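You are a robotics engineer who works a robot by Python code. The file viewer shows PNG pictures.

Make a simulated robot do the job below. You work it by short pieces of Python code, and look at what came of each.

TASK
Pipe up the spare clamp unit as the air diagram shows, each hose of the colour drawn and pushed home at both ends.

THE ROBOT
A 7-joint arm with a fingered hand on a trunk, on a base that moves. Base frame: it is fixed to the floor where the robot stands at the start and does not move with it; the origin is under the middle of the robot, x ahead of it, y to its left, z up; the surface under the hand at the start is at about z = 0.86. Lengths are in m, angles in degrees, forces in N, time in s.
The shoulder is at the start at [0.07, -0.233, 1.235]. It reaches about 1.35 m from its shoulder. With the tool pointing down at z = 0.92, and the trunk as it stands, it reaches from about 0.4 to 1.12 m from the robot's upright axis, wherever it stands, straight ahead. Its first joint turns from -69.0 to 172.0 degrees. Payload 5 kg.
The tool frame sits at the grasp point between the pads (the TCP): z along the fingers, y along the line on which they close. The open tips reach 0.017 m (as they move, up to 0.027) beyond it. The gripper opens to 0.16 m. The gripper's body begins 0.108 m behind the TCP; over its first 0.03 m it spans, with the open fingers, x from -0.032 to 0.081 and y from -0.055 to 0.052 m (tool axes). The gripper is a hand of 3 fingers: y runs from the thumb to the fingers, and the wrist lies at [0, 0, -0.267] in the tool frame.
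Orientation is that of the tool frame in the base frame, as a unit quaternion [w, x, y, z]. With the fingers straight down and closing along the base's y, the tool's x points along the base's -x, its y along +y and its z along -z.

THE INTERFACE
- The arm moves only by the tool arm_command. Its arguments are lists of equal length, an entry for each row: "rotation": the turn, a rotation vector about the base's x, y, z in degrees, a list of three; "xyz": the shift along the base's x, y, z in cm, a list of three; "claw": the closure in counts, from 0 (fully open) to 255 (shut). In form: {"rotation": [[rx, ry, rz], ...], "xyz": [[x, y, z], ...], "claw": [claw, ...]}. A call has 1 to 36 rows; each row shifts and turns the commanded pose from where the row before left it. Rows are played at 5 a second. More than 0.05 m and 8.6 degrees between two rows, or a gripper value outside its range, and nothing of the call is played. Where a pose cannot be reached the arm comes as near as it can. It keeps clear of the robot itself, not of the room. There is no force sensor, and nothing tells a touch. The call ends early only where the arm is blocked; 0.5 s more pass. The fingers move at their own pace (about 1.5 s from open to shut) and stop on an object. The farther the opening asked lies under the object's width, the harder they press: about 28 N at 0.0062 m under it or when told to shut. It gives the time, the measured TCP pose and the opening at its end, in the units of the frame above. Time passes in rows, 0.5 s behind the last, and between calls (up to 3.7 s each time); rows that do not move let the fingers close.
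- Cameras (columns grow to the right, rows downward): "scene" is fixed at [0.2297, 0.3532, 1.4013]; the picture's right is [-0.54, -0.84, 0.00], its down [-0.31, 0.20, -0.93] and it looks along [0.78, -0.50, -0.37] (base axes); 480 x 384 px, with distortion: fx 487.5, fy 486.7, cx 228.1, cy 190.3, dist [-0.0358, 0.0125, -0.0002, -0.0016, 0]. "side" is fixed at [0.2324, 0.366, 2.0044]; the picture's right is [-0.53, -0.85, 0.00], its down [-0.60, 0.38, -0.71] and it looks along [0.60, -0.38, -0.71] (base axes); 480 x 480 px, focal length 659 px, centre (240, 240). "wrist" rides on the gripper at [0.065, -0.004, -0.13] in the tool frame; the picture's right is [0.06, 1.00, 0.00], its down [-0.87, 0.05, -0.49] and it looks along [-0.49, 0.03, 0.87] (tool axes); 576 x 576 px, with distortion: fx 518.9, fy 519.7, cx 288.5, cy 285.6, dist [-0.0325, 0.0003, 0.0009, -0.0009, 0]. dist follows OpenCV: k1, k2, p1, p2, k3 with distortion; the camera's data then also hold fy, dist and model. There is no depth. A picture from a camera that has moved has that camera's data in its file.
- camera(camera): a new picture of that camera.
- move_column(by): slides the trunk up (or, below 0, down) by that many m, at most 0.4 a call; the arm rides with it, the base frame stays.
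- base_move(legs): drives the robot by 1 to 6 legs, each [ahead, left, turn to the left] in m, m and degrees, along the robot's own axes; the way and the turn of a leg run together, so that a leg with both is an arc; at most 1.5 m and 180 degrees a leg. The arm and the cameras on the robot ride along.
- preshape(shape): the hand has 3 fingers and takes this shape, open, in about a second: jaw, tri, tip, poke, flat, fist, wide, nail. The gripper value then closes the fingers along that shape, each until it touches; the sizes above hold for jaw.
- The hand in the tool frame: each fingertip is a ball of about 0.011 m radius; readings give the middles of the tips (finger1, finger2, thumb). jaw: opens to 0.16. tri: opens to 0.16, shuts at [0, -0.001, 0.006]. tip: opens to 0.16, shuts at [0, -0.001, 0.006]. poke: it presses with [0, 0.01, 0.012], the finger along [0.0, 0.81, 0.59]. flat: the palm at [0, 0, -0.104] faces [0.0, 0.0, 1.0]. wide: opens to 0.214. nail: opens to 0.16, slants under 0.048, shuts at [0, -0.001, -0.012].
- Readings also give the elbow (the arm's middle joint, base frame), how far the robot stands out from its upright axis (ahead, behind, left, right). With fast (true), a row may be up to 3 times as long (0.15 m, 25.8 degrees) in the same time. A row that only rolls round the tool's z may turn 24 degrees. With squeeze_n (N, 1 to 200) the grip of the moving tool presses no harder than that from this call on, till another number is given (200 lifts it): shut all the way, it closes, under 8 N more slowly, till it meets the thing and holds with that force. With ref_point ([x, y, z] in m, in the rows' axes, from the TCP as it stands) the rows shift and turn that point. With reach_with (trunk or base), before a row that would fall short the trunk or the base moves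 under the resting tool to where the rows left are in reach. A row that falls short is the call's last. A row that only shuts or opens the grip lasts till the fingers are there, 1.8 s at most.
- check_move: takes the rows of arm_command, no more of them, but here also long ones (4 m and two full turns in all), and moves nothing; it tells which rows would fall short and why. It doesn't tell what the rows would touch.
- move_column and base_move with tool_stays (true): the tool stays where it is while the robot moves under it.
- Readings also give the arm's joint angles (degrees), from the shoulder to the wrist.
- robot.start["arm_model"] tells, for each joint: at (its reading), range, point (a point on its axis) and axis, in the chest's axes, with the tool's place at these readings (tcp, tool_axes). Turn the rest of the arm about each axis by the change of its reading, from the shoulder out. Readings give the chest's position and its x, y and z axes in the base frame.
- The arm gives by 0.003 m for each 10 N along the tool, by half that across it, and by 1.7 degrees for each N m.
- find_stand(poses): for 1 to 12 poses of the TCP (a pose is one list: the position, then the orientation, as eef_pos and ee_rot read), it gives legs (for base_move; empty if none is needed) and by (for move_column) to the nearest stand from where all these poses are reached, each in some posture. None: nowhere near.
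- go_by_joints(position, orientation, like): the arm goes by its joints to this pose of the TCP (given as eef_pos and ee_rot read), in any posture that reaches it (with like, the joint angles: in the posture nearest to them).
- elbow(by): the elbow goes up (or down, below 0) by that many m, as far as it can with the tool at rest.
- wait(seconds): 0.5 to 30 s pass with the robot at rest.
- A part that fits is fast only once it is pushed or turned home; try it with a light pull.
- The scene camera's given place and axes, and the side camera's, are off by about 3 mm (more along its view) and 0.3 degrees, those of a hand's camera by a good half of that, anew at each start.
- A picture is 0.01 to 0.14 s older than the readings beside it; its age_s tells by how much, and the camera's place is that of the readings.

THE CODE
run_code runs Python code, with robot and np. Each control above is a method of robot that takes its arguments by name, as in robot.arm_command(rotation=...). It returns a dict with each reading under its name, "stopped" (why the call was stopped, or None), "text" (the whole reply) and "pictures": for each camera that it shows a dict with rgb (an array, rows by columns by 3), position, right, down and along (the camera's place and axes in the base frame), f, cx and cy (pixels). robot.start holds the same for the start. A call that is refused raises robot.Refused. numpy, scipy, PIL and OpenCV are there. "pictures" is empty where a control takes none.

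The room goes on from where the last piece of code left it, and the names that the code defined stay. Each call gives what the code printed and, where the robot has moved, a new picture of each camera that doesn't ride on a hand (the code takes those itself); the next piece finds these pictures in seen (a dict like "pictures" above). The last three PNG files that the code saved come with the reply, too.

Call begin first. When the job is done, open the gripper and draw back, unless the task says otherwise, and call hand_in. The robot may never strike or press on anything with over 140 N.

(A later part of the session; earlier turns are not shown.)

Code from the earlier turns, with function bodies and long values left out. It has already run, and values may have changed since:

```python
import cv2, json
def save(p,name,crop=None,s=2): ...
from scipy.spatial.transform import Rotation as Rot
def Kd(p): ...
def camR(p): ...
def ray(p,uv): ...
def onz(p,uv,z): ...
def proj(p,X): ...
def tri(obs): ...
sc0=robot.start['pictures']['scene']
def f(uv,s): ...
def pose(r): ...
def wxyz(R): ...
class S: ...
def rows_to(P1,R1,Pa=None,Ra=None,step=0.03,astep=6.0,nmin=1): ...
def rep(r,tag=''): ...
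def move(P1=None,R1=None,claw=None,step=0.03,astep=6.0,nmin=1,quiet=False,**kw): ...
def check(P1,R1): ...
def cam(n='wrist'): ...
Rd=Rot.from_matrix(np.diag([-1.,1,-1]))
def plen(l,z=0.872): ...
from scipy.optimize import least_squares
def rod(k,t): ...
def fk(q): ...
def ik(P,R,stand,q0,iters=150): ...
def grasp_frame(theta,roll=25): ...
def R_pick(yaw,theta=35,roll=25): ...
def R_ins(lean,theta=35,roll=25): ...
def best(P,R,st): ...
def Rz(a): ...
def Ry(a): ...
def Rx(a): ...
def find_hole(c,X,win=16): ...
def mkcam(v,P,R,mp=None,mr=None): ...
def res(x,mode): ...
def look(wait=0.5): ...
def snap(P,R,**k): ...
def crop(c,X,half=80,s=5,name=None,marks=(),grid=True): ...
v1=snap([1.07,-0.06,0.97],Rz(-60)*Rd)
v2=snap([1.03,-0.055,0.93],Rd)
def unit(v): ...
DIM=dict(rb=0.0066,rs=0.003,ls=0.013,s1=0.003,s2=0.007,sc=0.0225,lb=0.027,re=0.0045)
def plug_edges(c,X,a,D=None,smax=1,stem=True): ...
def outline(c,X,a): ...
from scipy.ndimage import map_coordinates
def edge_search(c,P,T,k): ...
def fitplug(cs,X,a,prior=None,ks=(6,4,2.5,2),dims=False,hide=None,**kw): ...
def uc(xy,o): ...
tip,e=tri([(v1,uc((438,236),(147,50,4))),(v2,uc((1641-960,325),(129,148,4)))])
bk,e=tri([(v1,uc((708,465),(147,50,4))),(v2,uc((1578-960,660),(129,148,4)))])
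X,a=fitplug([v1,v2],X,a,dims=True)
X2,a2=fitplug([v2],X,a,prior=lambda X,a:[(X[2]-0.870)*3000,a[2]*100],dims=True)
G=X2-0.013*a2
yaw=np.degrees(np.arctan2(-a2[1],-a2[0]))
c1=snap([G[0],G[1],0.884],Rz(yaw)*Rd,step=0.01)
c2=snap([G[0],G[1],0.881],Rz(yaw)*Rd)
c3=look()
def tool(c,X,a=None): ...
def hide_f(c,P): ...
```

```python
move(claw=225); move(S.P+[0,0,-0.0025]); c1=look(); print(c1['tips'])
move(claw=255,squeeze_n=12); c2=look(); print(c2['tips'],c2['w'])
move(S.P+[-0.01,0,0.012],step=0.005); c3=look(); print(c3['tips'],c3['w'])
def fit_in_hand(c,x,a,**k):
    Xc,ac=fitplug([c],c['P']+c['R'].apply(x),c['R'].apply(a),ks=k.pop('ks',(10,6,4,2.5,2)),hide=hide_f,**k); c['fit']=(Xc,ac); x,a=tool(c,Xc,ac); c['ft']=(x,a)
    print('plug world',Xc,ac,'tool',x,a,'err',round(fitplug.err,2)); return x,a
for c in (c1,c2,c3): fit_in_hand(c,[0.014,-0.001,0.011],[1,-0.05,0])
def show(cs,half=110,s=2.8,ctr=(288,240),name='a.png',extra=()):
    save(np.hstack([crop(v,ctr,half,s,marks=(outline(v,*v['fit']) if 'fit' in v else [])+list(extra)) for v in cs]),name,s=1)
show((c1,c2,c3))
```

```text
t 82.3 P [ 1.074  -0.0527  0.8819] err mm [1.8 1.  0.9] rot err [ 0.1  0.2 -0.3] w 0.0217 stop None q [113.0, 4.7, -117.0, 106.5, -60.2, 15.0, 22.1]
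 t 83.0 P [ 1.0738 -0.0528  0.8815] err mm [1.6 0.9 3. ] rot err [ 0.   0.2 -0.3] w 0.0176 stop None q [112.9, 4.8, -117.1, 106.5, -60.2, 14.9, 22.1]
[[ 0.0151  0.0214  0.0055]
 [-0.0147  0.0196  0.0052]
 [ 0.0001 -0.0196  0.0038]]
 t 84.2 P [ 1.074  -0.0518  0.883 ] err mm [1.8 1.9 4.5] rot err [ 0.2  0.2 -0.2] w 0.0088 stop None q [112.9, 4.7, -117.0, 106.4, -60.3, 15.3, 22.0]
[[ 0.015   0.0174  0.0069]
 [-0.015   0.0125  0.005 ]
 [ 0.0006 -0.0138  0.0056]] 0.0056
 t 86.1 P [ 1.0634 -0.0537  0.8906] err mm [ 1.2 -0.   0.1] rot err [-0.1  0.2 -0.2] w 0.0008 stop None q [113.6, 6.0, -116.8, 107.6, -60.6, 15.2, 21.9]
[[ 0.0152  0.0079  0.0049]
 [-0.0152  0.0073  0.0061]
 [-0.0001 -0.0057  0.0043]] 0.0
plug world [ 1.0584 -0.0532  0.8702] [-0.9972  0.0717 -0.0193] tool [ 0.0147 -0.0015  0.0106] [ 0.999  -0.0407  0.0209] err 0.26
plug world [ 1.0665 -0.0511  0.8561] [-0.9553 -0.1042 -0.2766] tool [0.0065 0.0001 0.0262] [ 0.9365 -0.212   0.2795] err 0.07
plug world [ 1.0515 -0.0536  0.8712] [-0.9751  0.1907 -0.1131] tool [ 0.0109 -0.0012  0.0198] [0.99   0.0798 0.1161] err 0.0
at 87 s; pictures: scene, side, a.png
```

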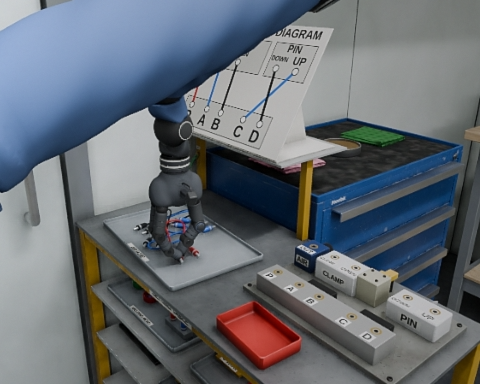

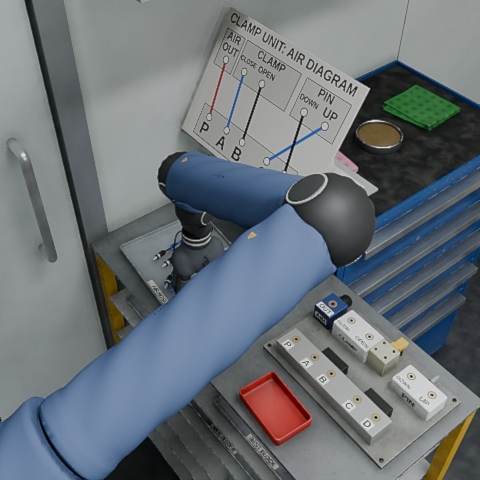

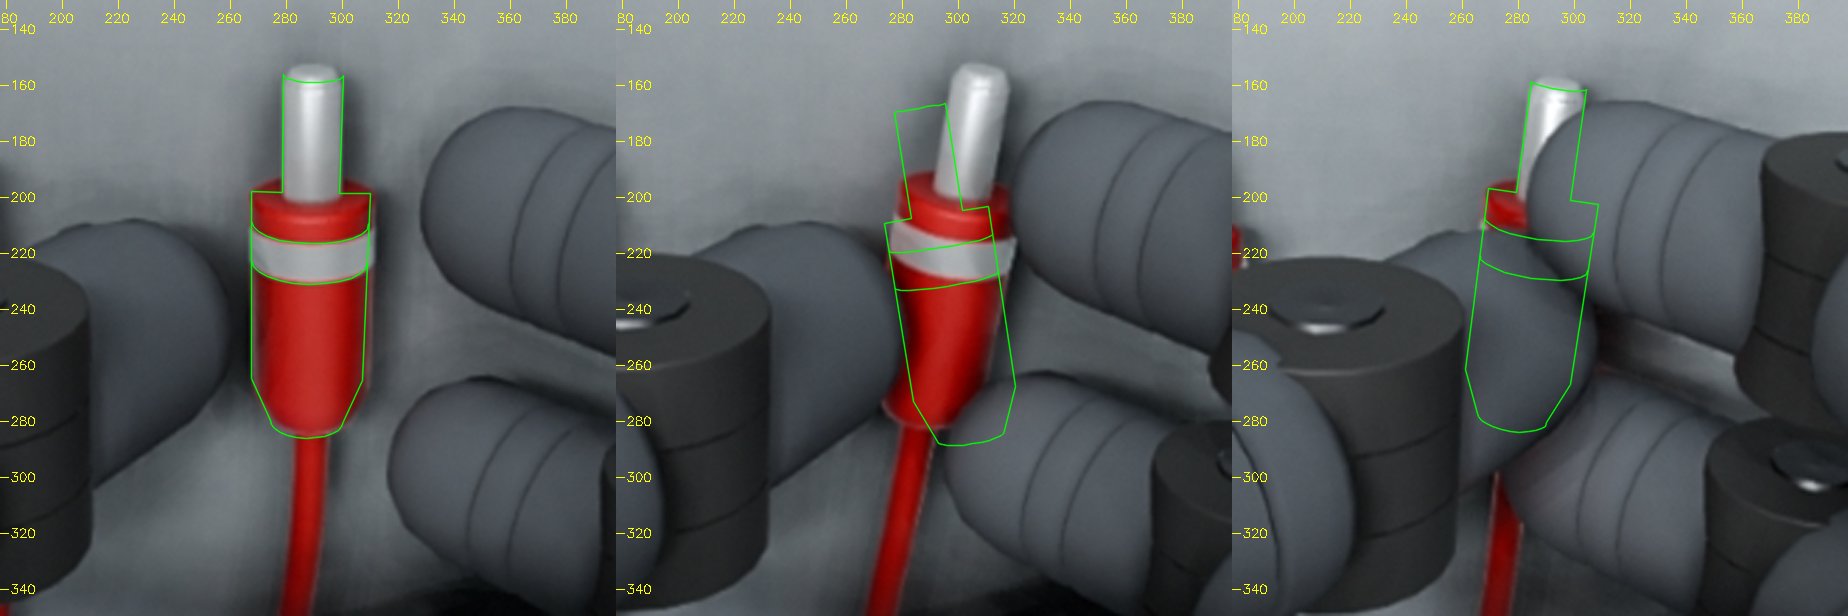

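```python
move(claw=220); move([1.03,-0.055,0.97])
r=robot.preshape(shape='nail'); S.claw=0
move(claw=215); 
v=snap([1.05,-0.054,0.91],S.R); print(v['tips'])
Xc,ac=fitplug([v],[1.055,-0.053,0.870],[-0.99,0.12,0],prior=lambda X,a:[(X[2]-0.870)*3000,a[2]*100],ks=(14,10,6,4,2.5,2),hide=hide_f); v['fit']=(Xc,ac);print(Xc,ac,fitplug.err)
show([v],half=200,s=2.5,ctr=(288,260))
```

```text
t 87.8 P [ 1.0636 -0.0536  0.8905] err mm [ 1.4  0.1 -0. ] rot err [-0.1  0.2 -0.2] w 0.0208 stop None q [113.6, 6.0, -116.8, 107.6, -60.6, 15.2, 21.9]
 t 89.4 P [ 1.0303 -0.052   0.9711] err mm [0.3 3.  1.1] rot err [-0.1  0.2 -0.2] w 0.0215 stop None q [120.0, 10.3, -114.5, 111.1, -62.5, 20.8, 21.4]
 t 93.2 P [ 1.0304 -0.052   0.971 ] err mm [0.4 3.  1. ] rot err [-0.1  0.2 -0.2] w 0.0256 stop None q [120.0, 10.3, -114.5, 111.1, -62.5, 20.8, 21.3]
 t 94.3 P [ 1.0502 -0.0515  0.9104] err mm [0.2 2.5 0.4] rot err [-0.1  0.2 -0.2] w 0.0249 stop None q [115.4, 7.4, -116.4, 109.1, -60.9, 16.5, 21.9]
[[ 0.0152  0.0231 -0.0118]
 [-0.0149  0.0233 -0.0128]
 [ 0.0001 -0.0254 -0.0128]]
[ 1.0522 -0.0535  0.87  ] [-0.9914  0.1308  0.0002] 0.2276882748430026
at 95 s; pictures: scene, side, a.png
```

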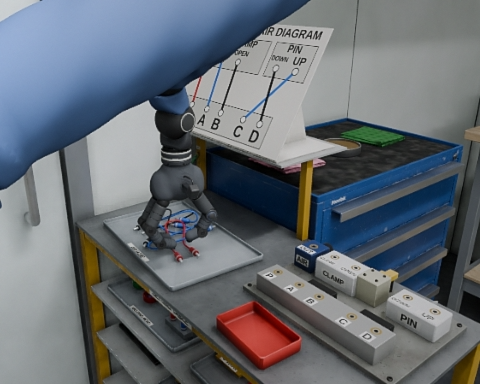

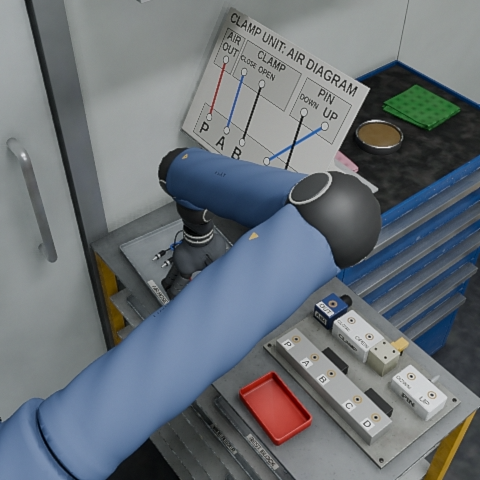

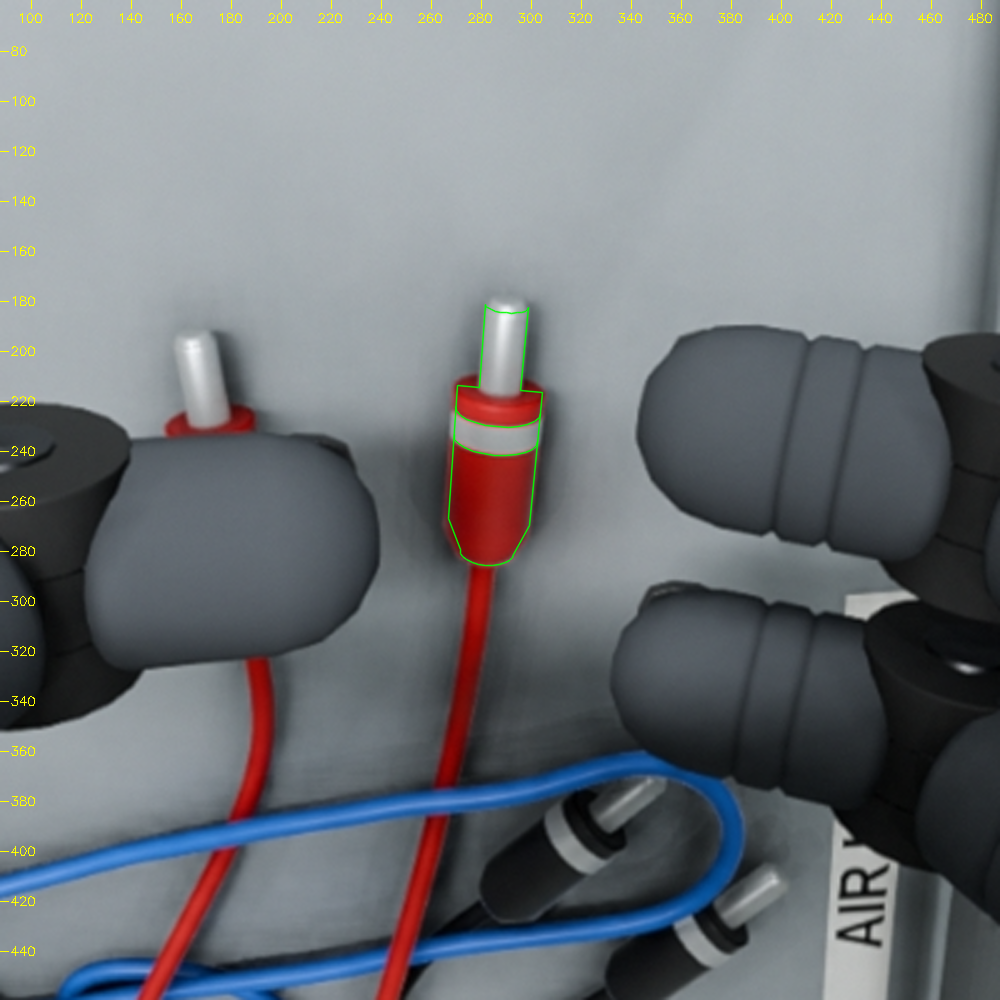

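```python
move([1.0,-0.05,1.05])
al=np.array(sc0['along']);dn=np.array(sc0['down']);rt=np.array(sc0['right'])
Rs=Rot.from_matrix(np.c_[-al,np.cross(dn,-al),dn])
Ps=np.array(sc0['position'])+0.33*al+0.03*dn
print(Ps,check(Ps,Rs))
move([0.7,0.0,1.2],Rz(-20)*Rd)
print(check(Ps,Rs))
```

```text
t 96.3 P [ 1.0005 -0.049   1.0514] err mm [0.5 1.  1.4] rot err [-0.1 -0.1 -0.2] w 0.0249 stop None q [125.5, 14.4, -111.7, 112.7, -65.6, 26.8, 19.4]
[0.4777 0.1938 1.25  ] would fall short: row 11, 12, 13 (row 11: joint 1, 5 at its end (1 is at the shoulder); short by 0.011 m and 1.0 degrees; another posture of the arm reaches the last pose; with reach_with the robot looks for a place from which the rows are in reach)
fingertips at the last pose, as now bent (base frame): [[0.483, 0.22, 1.267], [0.506, 0.204, 1.256], [0.469, 0.171, 1.263]]
 t 99.2 P [0.7015 0.0002 1.2003] err mm [1.5 0.2 0.3] rot err [0.1 0.1 0.1] w 0.0249 stop None q [148.3, 43.1, -120.3, 126.2, -77.1, 39.8, 11.6]
would fall short: row 4, 5, 6 (row 4: joint 1, 5 at its end (1 is at the shoulder); short by 0.023 m and 2.0 degrees; another posture of the arm reaches the last pose; with reach_with the robot looks for a place from which the rows are in reach)
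fingertips at the last pose, as now bent (base frame): [[0.483, 0.219, 1.267], [0.507, 0.204, 1.255], [0.469, 0.171, 1.262]]
at 99 s; pictures: scene, side
```

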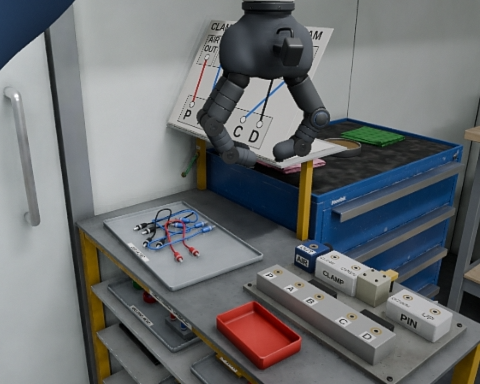

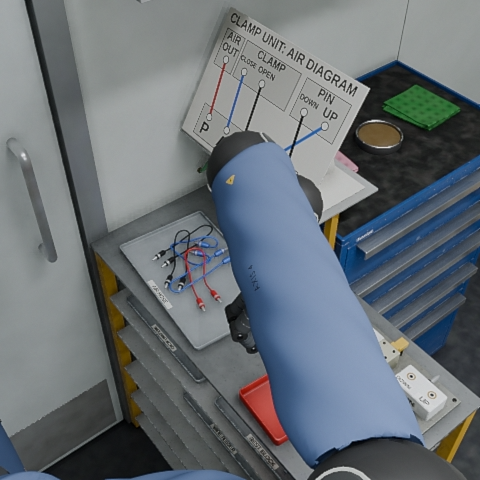

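```python
Ps=np.array([0.44,0.19,1.33]); Rs=Rz(-37)*Rd
t=check(Ps,Rs);print(t)
if not t.startswith('every'):
    Ps=np.array([0.47,0.17,1.31]); t=check(Ps,Rs);print(t)
if t.startswith('every'):
    move(Ps,Rs,claw=235); a=cam('scene'); ta=S.last['fingertips']
    robot.preshape(shape='jaw'); move(claw=235); b=cam('scene'); tb=S.last['fingertips']
    save(np.hstack([crop(v,Ps+[0,0,0.03],110,4,marks=list(Ps+Rs.apply(np.array(t_)))+[np.array([Ps+Rs.apply([0,-0.08,0]),Ps+Rs.apply([0,0.08,0])])]) for v,t_ in ((a,ta),(b,tb))]),'a.png',s=1)
```

```text
would fall short: row 4, 5, 6, 7 (row 4: joint 1, 5 at its end (1 is at the shoulder); short by 0.046 m and 2.0 degrees; another posture of the arm reaches the last pose; with reach_with the robot looks for a place from which the rows are in reach)
fingertips at the last pose, as now bent (base frame): [[0.443, 0.218, 1.342], [0.467, 0.2, 1.342], [0.426, 0.171, 1.343]]
would fall short: row 4, 5, 6, 7 (row 4: joint 1, 5 at its end (1 is at the shoulder); short by 0.022 m and 1.0 degrees; another posture of the arm reaches the last pose; with reach_with the robot looks for a place from which the rows are in reach)
fingertips at the last pose, as now bent (base frame): [[0.472, 0.199, 1.322], [0.496, 0.18, 1.322], [0.455, 0.151, 1.323]]
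at 99 s; pictures: scene, side
```

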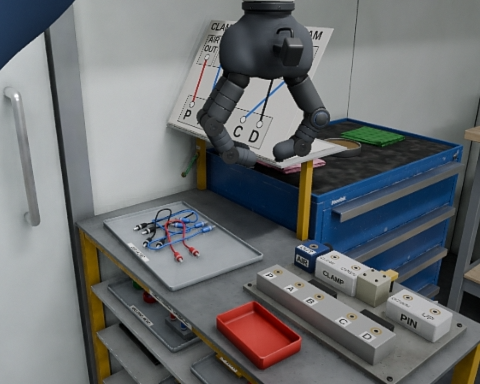

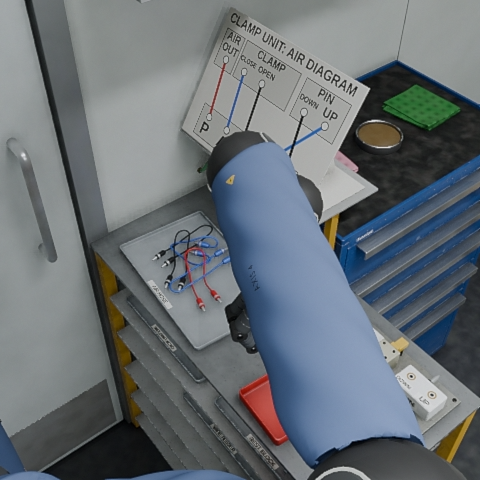

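```python
r=robot.move_column(by=0.2,tool_stays=True); S.last=r; rep(r); print(r['elbow'],r['chest position'])
Ps=np.array([0.46,0.18,1.32])
t=check(Ps,Rs);print(t)
if t.startswith('every'):
    move(Ps,Rs,claw=235); a=cam('scene'); ta=S.last['fingertips']
    robot.preshape(shape='jaw'); move(claw=235); b=cam('scene'); tb=S.last['fingertips']
    save(np.hstack([crop(v,Ps+[0,0,0.03],120,4,marks=list(Ps+Rs.apply(np.array(t_)))+[np.array([Ps+Rs.apply([0,-0.08,0]),Ps+Rs.apply([0,0.08,0])])]) for v,t_ in ((a,ta),(b,tb))]),'a.png',s=1)
```

```text
t 102.7 P [0.6995 0.002  1.1995] err mm [-0.5  2.  -0.5] rot err [0.2 0.3 0.1] w 0.0249 stop None q [132.9, 44.1, -126.3, 133.8, -67.0, 18.5, 19.0]
[0.321, 0.1312, 1.707] [0.8763, 0.5756, 1.4334]
would fall short: row 5, 6, 7 (row 5: joint 3, 4 at its end (1 is at the shoulder); short by 0.033 m and 2.0 degrees; the last pose is in reach with the trunk moved by -0.05 m; with reach_with the robot looks for a place from which the rows are in reach)
fingertips at the last pose, as now bent (base frame): [[0.462, 0.208, 1.332], [0.486, 0.19, 1.332], [0.445, 0.161, 1.333]]
at 103 s; pictures: scene, side
```

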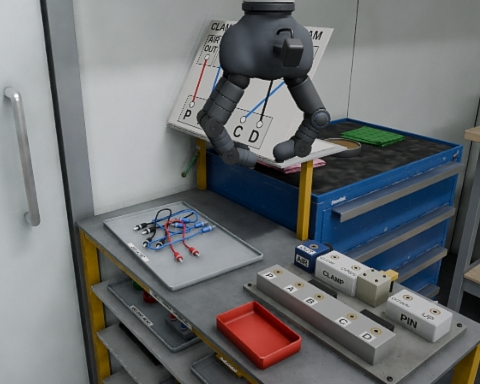

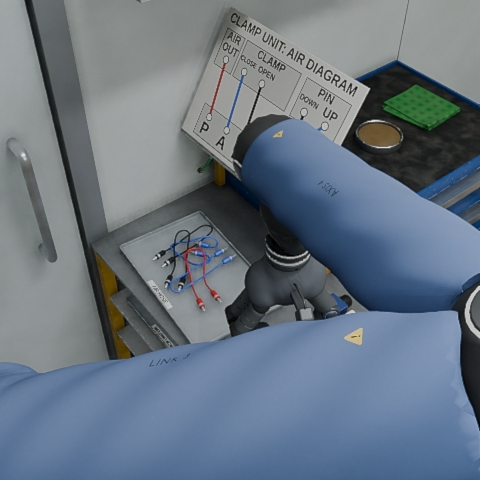

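```python
for Ps in [[0.5,0.12,1.33],[0.53,0.08,1.31],[0.56,0.05,1.29]]:
    Ps=np.array(Ps); t=check(Ps,Rs);print(t[:120])
    if t.startswith('every'):
        move(Ps,Rs,claw=235); a=cam('scene'); ta=S.last['fingertips']
        robot.preshape(shape='jaw'); move(claw=235); b=cam('scene'); tb=S.last['fingertips']
        save(np.hstack([crop(v,Ps+[0,0,0.03],100,4.8,marks=list(Ps+Rs.apply(np.array(t_)))+[np.array([Ps+Rs.apply([0,-0.08,0]),Ps+Rs.apply([0,0.08,0])])]) for v,t_ in ((a,ta),(b,tb))]),'a.png',s=1)
        break
```

```text
would fall short: row 6 (row 6: joint 1, 3, 5 at its end (1 is at the shoulder); short by 0.021 m and 1.0 degrees; anoth
every row is in reach
fingertips at the last pose, as now bent (base frame): [[0.532, 0.108, 1.322], [0.556, 0.09, 1.322
 t 105.4 P [0.5298 0.084  1.3108] err mm [-0.2  4.   0.8] rot err [-0.2  0.1  0. ] w 0.0116 stop None q [161.1, 63.4, -137.5, 139.3, -83.3, 31.6, 17.5]
 t 110.3 P [0.5301 0.0807 1.3103] err mm [0.1 0.7 0.3] rot err [-0.2  0.1  0. ] w 0.0134 stop None q [160.9, 63.3, -137.5, 139.1, -83.2, 31.5, 17.4]
at 110 s; pictures: scene, side, a.png
```

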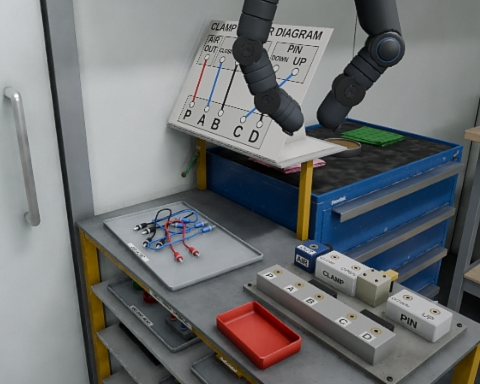

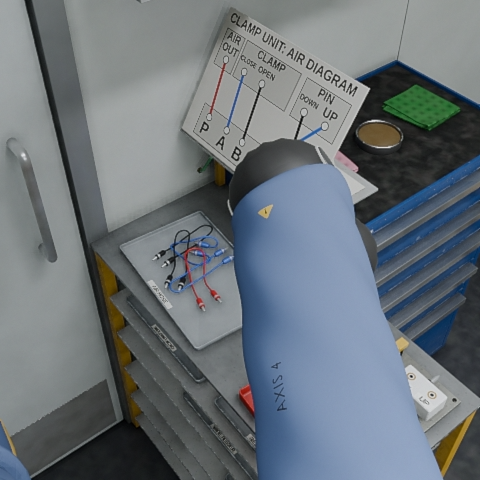

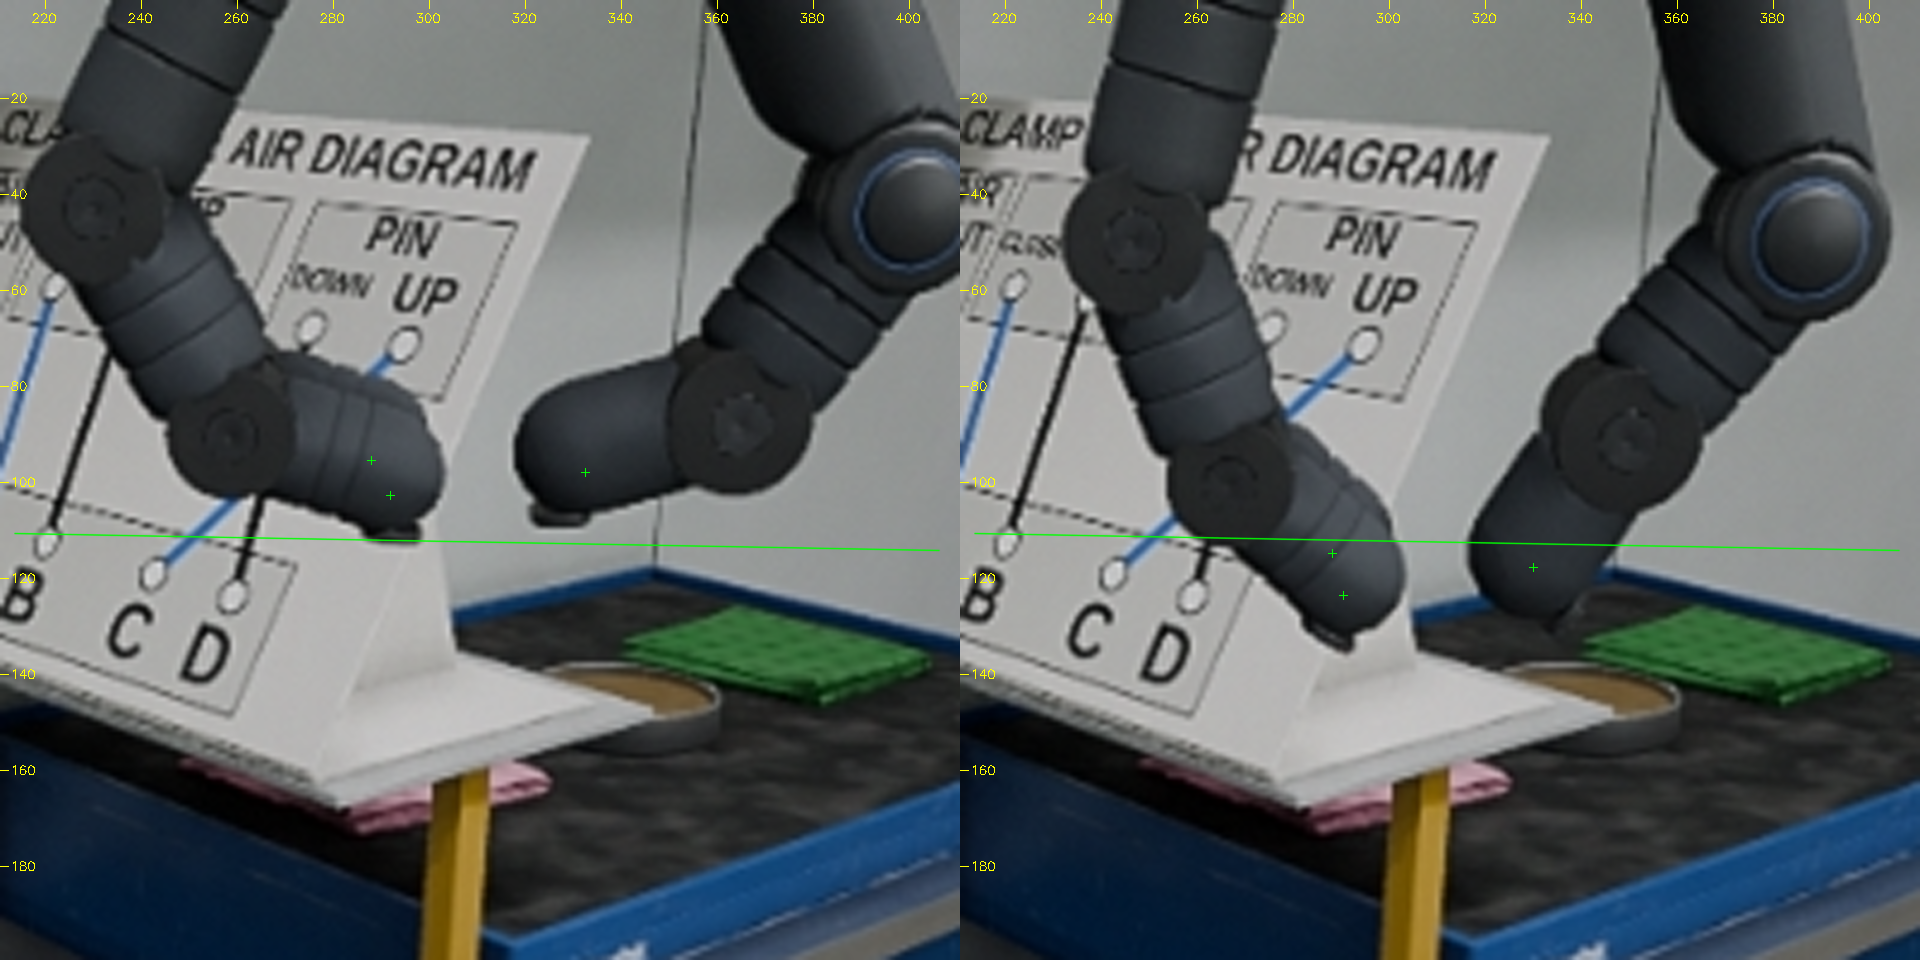

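```python
move([0.75,-0.02,1.15],Rz(-10)*Rd,claw=222)
move([1.02,-0.054,0.98],Rz(-7.5)*Rd)
v=snap([1.05,-0.054,0.91],S.R)
def fit_floor(c,X,a,z=0.870,ks=(14,10,6,4,2.5,2),**k):
    Xc,ac=fitplug([c],X,a,prior=lambda X,a:[(X[2]-z)*1000,a[2]*30],ks=ks,hide=hide_f,**k); c['fit']=(Xc,ac);print('floor plug',Xc,ac,'yaw',round(np.degrees(np.arctan2(ac[1],ac[0])),1),'err',round(fitplug.err,2)); return Xc,ac
Xc,ac=fit_floor(v,Xc,ac)
G=Xc-0.012*ac
c1=snap([G[0],G[1],0.883],S.R,step=0.01); x,a=fit_in_hand(c1,*tool(c1,Xc,ac)); print(c1['tips'])
show([v,c1])
```

```text
t 112.8 P [ 0.7522 -0.0186  1.1516] err mm [2.2 1.4 1.6] rot err [ 0.2  0.1 -0.6] w 0.0227 stop None q [125.1, 37.9, -124.5, 130.4, -64.4, 13.6, 12.9]
 t 115.4 P [ 1.0199 -0.0508  0.9796] err mm [-0.1  3.2 -0.4] rot err [ 0.1  0.1 -0.5] w 0.0227 stop None q [105.3, 8.3, -121.4, 108.5, -58.1, 5.5, 20.8]
 t 116.5 P [ 1.0519 -0.0512  0.9091] err mm [ 1.9  2.8 -0.9] rot err [ 0.1  0.1 -0.5] w 0.0227 stop None q [99.3, 4.1, -123.6, 102.5, -56.1, 2.2, 19.6]
floor plug [ 1.051  -0.0531  0.8706] [-0.9899  0.1414 -0.0091] yaw 171.9 err 0.21
 t 118.5 P [ 1.0642 -0.0535  0.8835] err mm [1.3 1.3 0.5] rot err [ 0.1 -0.  -0.4] w 0.0227 stop None q [97.1, 2.7, -124.2, 100.0, -55.6, 1.3, 18.8]
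plug world [ 1.0511 -0.0532  0.8719] [-0.9874  0.1581  0.0074] tool [ 0.0121 -0.0008  0.0117] [ 0.9997  0.0237 -0.0072] err 0.22
[[ 0.0155  0.0215  0.0061]
 [-0.0153  0.0213  0.0066]
 [ 0.0004 -0.0212  0.0033]]
at 119 s; pictures: scene, side, a.png
```

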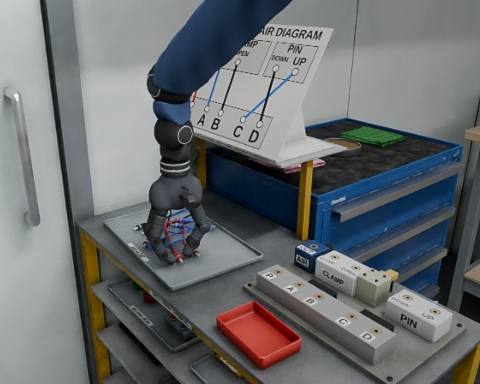

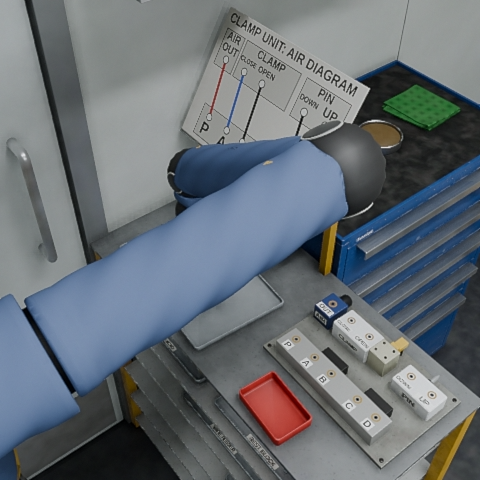

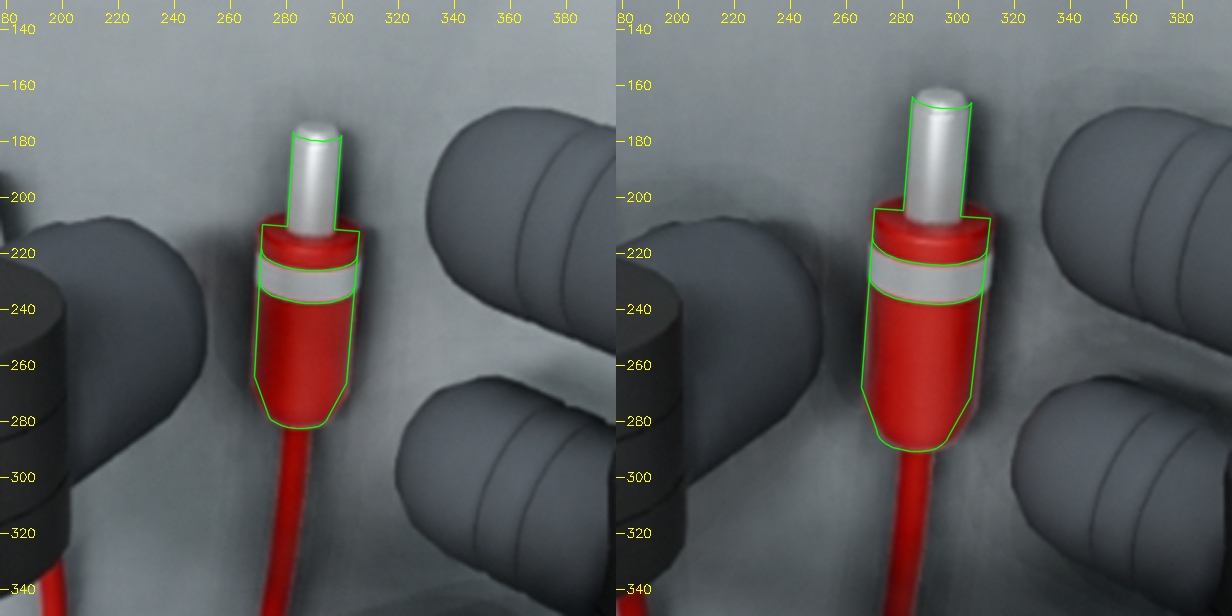

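```python
move(S.P+[0,0,-0.0015],S.R*Rx(-3))
move(claw=255,squeeze_n=3); c1=look(1.0); print(c1['tips'],c1['w'])
move(S.P+[0,0,0.008],step=0.004); c2=look(); print(c2['tips'],c2['w'])
c3=look(4); print(c3['tips'],c3['w'])
for c in (c1,c2,c3): x,a=fit_in_hand(c,x,a)
show([c1,c2,c3])
```

```text
t 119.7 P [ 1.063  -0.0537  0.8832] err mm [0.1 1.1 1.7] rot err [-0.  -0.  -0.1] w 0.023 stop None q [96.6, 3.4, -123.8, 98.5, -55.3, 4.6, 16.6]
 t 121.1 P [ 1.063  -0.0536  0.8834] err mm [0.1 1.2 1.9] rot err [-0.  -0.  -0.2] w 0.0064 stop None q [96.7, 3.4, -123.8, 98.5, -55.3, 4.6, 16.7]
[[ 0.0147  0.0125  0.0057]
 [-0.0153  0.0124  0.0054]
 [ 0.0006 -0.0148  0.006 ]] 0.0059
 t 123.0 P [ 1.0626 -0.0542  0.891 ] err mm [-0.3  0.6  1.5] rot err [ 0.2 -0.  -0.1] w 0.0027 stop None q [97.6, 3.3, -124.1, 99.0, -54.9, 5.3, 17.1]
[[ 0.0151  0.0076  0.0051]
 [-0.0153  0.0084  0.0058]
 [-0.0004 -0.0088  0.0042]] 0.0
[[ 0.0151  0.0076  0.0051]
 [-0.0147  0.0076  0.007 ]
 [ 0.     -0.008   0.0036]] 0.0
plug world [ 1.051  -0.0529  0.8708] [-0.9897  0.1433  0.0008] tool [ 0.0117 -0.0008  0.0119] [ 0.9999  0.012  -0.0004] err 0.01
plug world [ 1.0497 -0.0532  0.8775] [-0.986   0.1628  0.0348] tool [ 0.013  -0.0009  0.013 ] [ 0.9988  0.0355 -0.0327] err 0.0
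plug world [ 1.0443 -0.0537  0.8958] [-0.9348  0.2699  0.231 ] tool [ 0.0185 -0.001  -0.0054] [ 0.9619  0.1591 -0.2225] err 0.07
at 127 s; pictures: scene, side, a.png
```

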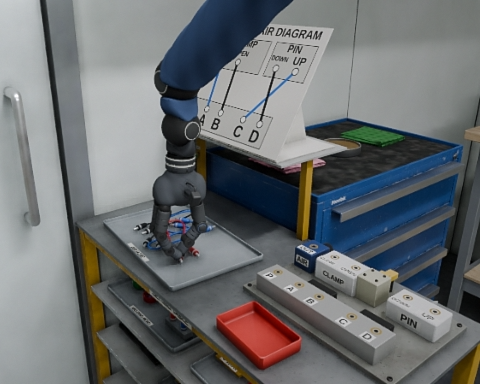

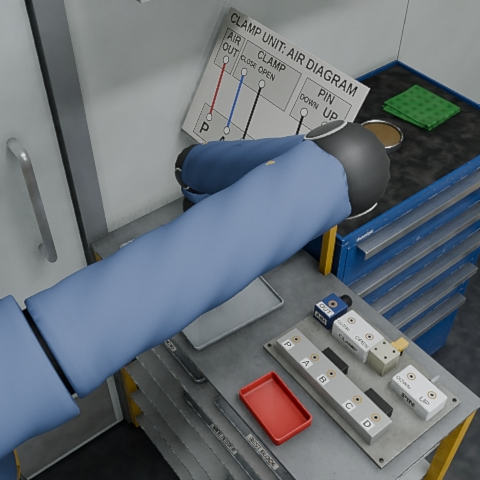

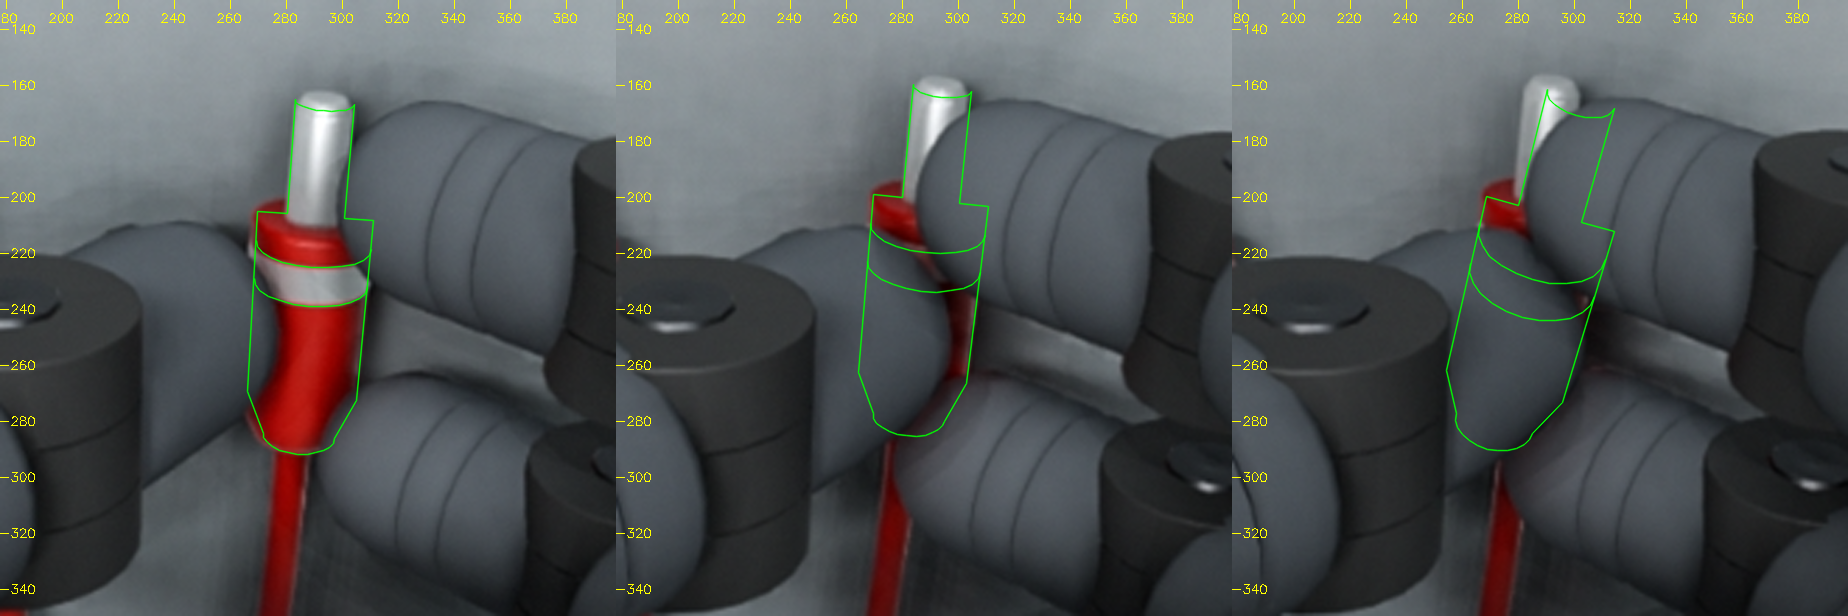

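```python
move(claw=222,quiet=True)
x,a=np.array([0.0145,-0.0008,0.0195]),np.array([1,0.012,0])
cs=[]
for z in [0.887,0.884,0.882,0.880,0.878,0.876]:
    c=snap([S.P[0],S.P[1],z],S.R,quiet=True); print(z,c['P'],S.last['eef_pos'],S.last['joint angles'],c['tips'].ravel())
    x,a=fit_in_hand(c,x,a); cs.append(c); print(proj(c,c['fit'][0]))
show(cs[3:])
```

```text
0.887 [ 1.0623 -0.0541  0.8879] [1.0627, -0.0537, 0.8887] [97.4, 3.3, -124.1, 98.9, -54.8, 5.2, 17.0] [ 0.0147  0.0204  0.0073 -0.0147  0.0214  0.0061  0.0012 -0.023   0.0051]
plug world [ 1.0441 -0.0537  0.879 ] [-0.9765  0.1379 -0.1656] tool [ 0.0181 -0.0025  0.0088] [ 0.9862 -0.0004  0.1658] err 0.15
[285.4676 188.7189]
0.884 [ 1.0627 -0.0547  0.8849] [1.0634, -0.0543, 0.8852] [97.2, 3.2, -124.3, 98.7, -54.8, 5.1, 16.9] [ 0.0147  0.0204  0.0073 -0.0147  0.0214  0.0061  0.0012 -0.023   0.0051]
plug world [ 1.0449 -0.0543  0.8783] [-0.9743  0.1347 -0.1807] tool [ 0.0176 -0.0022  0.0065] [ 0.9836 -0.0039  0.1805] err 0.14
[286.29   193.1672]
0.882 [ 1.0629 -0.0543  0.884 ] [1.0635, -0.0543, 0.8846] [97.1, 3.2, -124.3, 98.7, -54.8, 4.8, 17.0] [ 0.0147  0.0204  0.0073 -0.0147  0.0214  0.0061 -0.0003 -0.022   0.0057]
plug world [ 1.0449 -0.0538  0.8782] [-0.9751  0.1378 -0.1737] tool [ 0.0179 -0.0021  0.0057] [ 0.9848 -0.0012  0.1737] err 0.12
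[286.7964 193.252 ]
0.88 [ 1.063  -0.0556  0.8826] [1.064, -0.0557, 0.8839] [97.1, 3.1, -124.3, 98.6, -54.8, 4.6, 17.0] [ 0.0147  0.0204  0.0073 -0.0147  0.0214  0.0061 -0.0005 -0.0223  0.0042]
plug world [ 1.0449 -0.0541  0.8779] [-0.9747  0.1382 -0.1756] tool [ 0.0181 -0.0011  0.0046] [0.9842 0.0006 0.1769] err 0.11
[290.6695 194.0428]
0.878 [ 1.0622 -0.0554  0.8815] [1.0626, -0.0559, 0.8826] [97.0, 3.0, -124.4, 98.5, -54.9, 4.5, 17.0] [ 0.0147  0.0204  0.0073 -0.0147  0.0214  0.0061 -0.0002 -0.0214  0.0038]
plug world [ 1.0444 -0.0533  0.8764] [-0.9745  0.1384 -0.1768] tool [ 0.0179 -0.0005  0.0051] [0.9841 0.0005 0.1774] err 0.17
[292.7146 194.2857]
0.876 [ 1.0627 -0.0555  0.8805] [1.0627, -0.056, 0.8822] [97.0, 3.0, -124.4, 98.4, -54.9, 4.4, 17.1] [ 0.0147  0.0204  0.0073 -0.0147  0.0214  0.0061 -0.0002 -0.0214  0.0038]
plug world [ 1.0452 -0.0533  0.8752] [-0.974   0.1385 -0.1794] tool [ 0.0177 -0.0004  0.0052] [0.9836 0.0008 0.1805] err 0.13
[292.9725 194.9829]
at 134 s; pictures: scene, side, a.png
```

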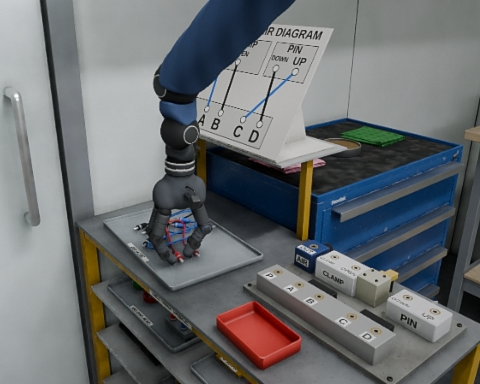

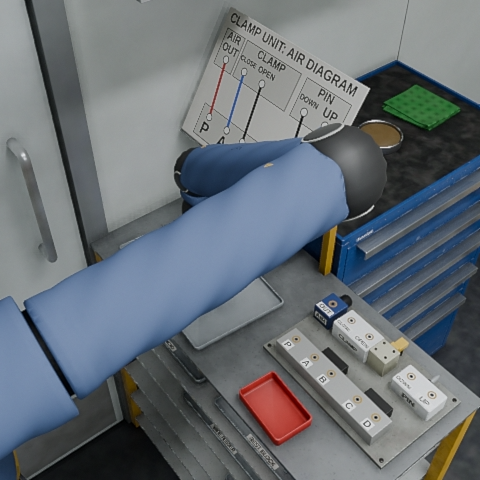

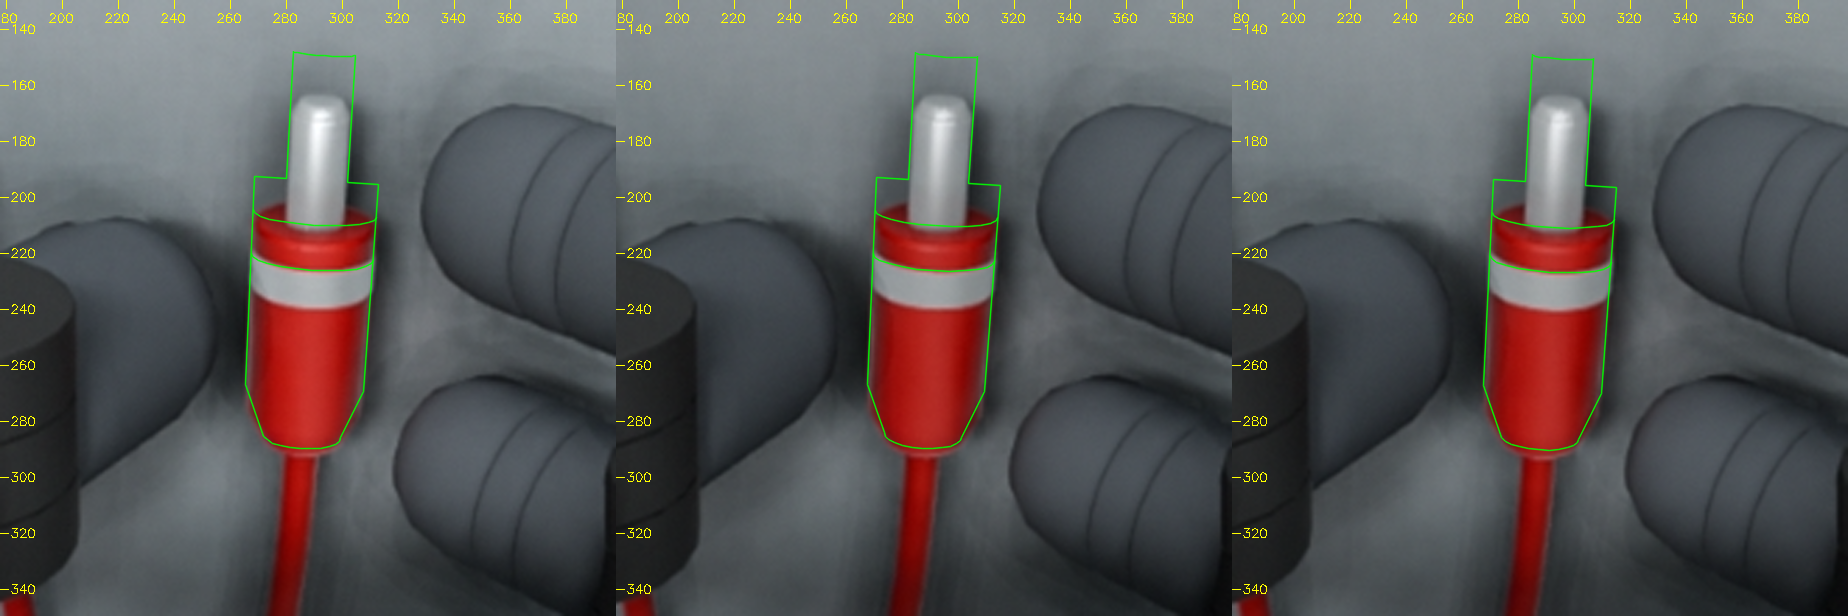

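```python
move([S.P[0],S.P[1],0.8835]); move(claw=240,squeeze_n=3); c1=look(); print(c1['tips'],c1['w'])
move(S.P+[-0.05,0.0,0],step=0.008); c2=look(); print(c2['tips'],c2['w'])
move(claw=218); move(S.P+[0,0,0.04],Rz(-7.5)*Rd)
move([1.0,-0.07,0.97]); robot.preshape(shape='nail'); S.claw=0; c3=look()
save(np.hstack([c['rgb'] for c in (c1,c2,c3)]),'a.png',s=1)
```

```text
t 134.9 P [ 1.0642 -0.0535  0.8842] err mm [1.3 1.3 0.7] rot err [-0.  -0.  -0.1] w 0.0186 stop None q [97.1, 3.2, -124.1, 98.7, -55.0, 4.8, 17.0]
 t 135.9 P [ 1.0631 -0.0546  0.8837] err mm [0.2 0.2 0.2] rot err [ 0.2  0.1 -0.1] w 0.0109 stop None q [97.0, 3.3, -124.1, 98.6, -54.9, 4.9, 16.8]
[[ 0.0151  0.0158  0.0054]
 [-0.015   0.016   0.0057]
 [-0.0001 -0.0169  0.0052]] 0.0095
 t 138.1 P [ 1.014  -0.055   0.8839] err mm [ 1.1 -0.2  0.4] rot err [ 0.1 -0.  -0.1] w 0.0094 stop None q [97.7, 7.7, -125.7, 102.5, -53.9, 3.2, 15.5]
[[ 0.0151  0.0158  0.0054]
 [-0.015   0.016   0.0057]
 [-0.0001 -0.0169  0.0052]] 0.0094
 t 139.4 P [ 1.0143 -0.055   0.884 ] err mm [ 1.4 -0.2  0.5] rot err [ 0.2  0.1 -0.1] w 0.0226 stop None q [97.7, 7.6, -125.7, 102.5, -53.9, 3.2, 15.5]
 t 140.3 P [ 1.0127 -0.0551  0.9258] err mm [-0.2 -0.3  2.3] rot err [ 0.   0.  -0.3] w 0.0228 stop None q [100.8, 7.9, -124.0, 106.1, -56.3, 1.7, 18.4]
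 t 141.1 P [ 0.9999 -0.0693  0.9708] err mm [-0.1  0.7  0.8] rot err [ 0.   0.1 -0.1] w 0.0228 stop None q [104.6, 9.9, -122.9, 107.5, -57.4, 5.0, 17.7]
at 142 s; pictures: scene, side, a.png
```

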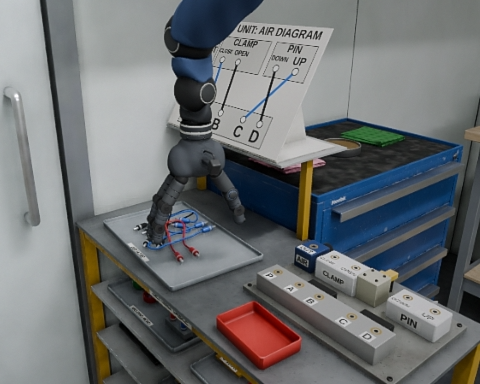

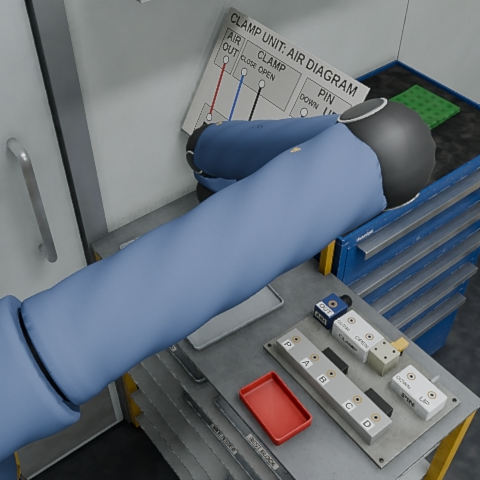

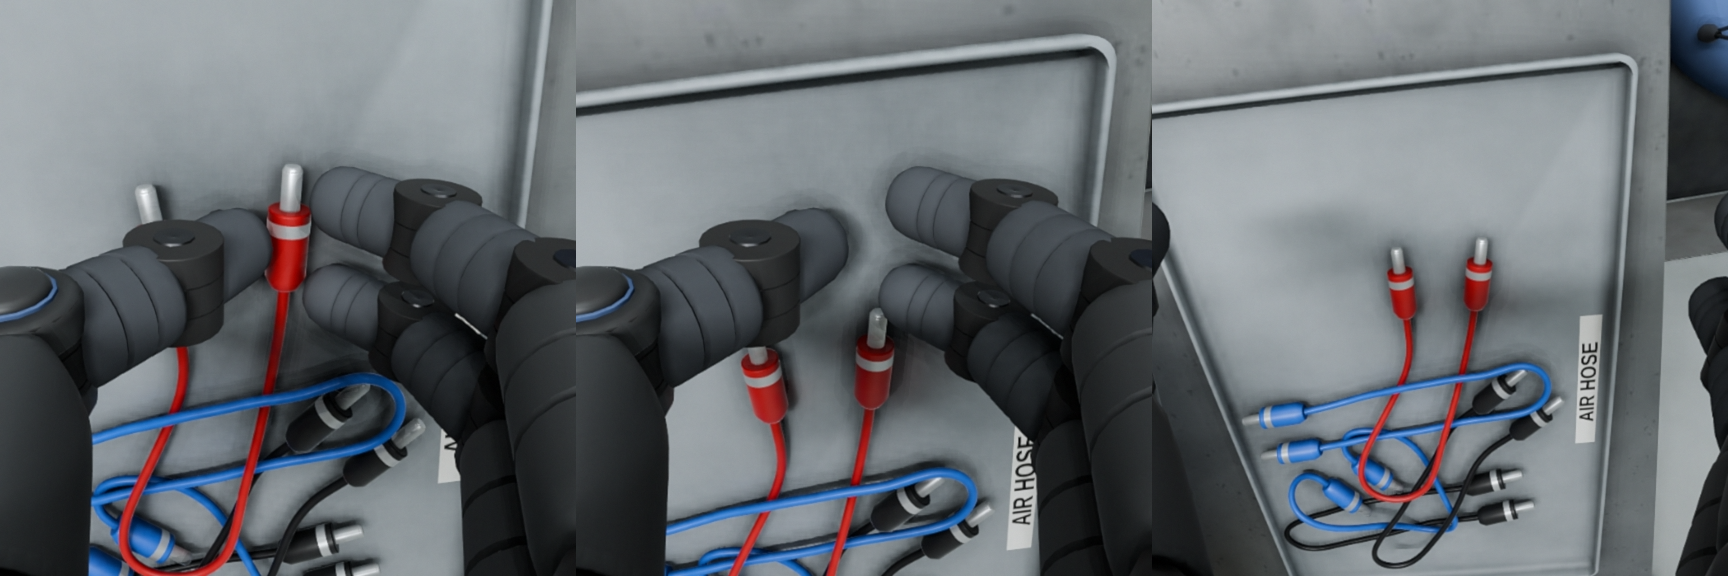

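```python
def guess(c,tip,back,z=0.8715):
    t=onz(c,tip,z);b=onz(c,back,z);a=unit(t-b);return (t+b)/2+a*0.007,a
Xc,ac=fit_floor(c3,*guess(c3,(1482-1152,240),(1475-1152,310)),z=0.8715,ks=(4,2.5,2))
robot.preshape(shape='jaw'); move(claw=222)
def yawof(a): return np.degrees(np.arctan2(a[1],a[0]))
def Rv(a): return Rz(yawof(a)-180)*Rd     # vertical hand, tool x along a
G=Xc-0.0115*ac
move([G[0],G[1],0.91],Rv(ac)*Rx(-3)); move([G[0],G[1],0.884],step=0.01)
move(claw=255,squeeze_n=4); c1=look(); print(c1['tips'],c1['w'])
move(S.P+[-0.05,0.0,0],step=0.008); c2=look(); print(c2['tips'],c2['w'])
save(np.hstack([c['rgb'] for c in (c1,c2)]),'a.png',s=1.3)
```

```text
floor plug [ 1.0511 -0.0545  0.8713] [-0.9907  0.1363 -0.0009] yaw 172.2 err 0.17
 t 146.3 P [ 0.9998 -0.0692  0.9704] err mm [-0.2  0.8  0.4] rot err [ 0.   0.2 -0.1] w 0.0229 stop None q [104.6, 9.9, -122.9, 107.5, -57.4, 5.0, 17.8]
 t 147.5 P [ 1.0627 -0.0544  0.9115] err mm [0.2 1.7 1.5] rot err [ 0.2  0.3 -0.2] w 0.021 stop None q [98.9, 3.7, -122.9, 99.8, -56.1, 6.4, 17.9]
 t 148.6 P [ 1.0632 -0.0561  0.8847] err mm [ 0.7 -0.   0.7] rot err [ 0.2  0.3 -0.2] w 0.021 stop None q [96.8, 3.3, -123.9, 98.2, -55.4, 5.1, 16.9]
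 t 150.2 P [ 1.0632 -0.0558  0.8852] err mm [0.7 0.3 1.2] rot err [ 0.2  0.3 -0.2] w 0.004 stop None q [96.9, 3.3, -123.8, 98.2, -55.4, 5.1, 17.0]
[[ 0.0154  0.0124  0.0057]
 [-0.015   0.0141  0.0058]
 [ 0.0001 -0.0124  0.005 ]] 0.0038
 t 152.5 P [ 1.0137 -0.0559  0.8842] err mm [1.2 0.2 0.2] rot err [ 0.2  0.3 -0.2] w 0.0016 stop None q [97.8, 7.7, -125.3, 102.3, -54.4, 3.6, 15.8]
[[ 0.0149  0.0078  0.0061]
 [-0.0151  0.0093  0.004 ]
 [-0.0003 -0.008   0.0041]] 0.0001
at 153 s; pictures: scene, side, a.png
```

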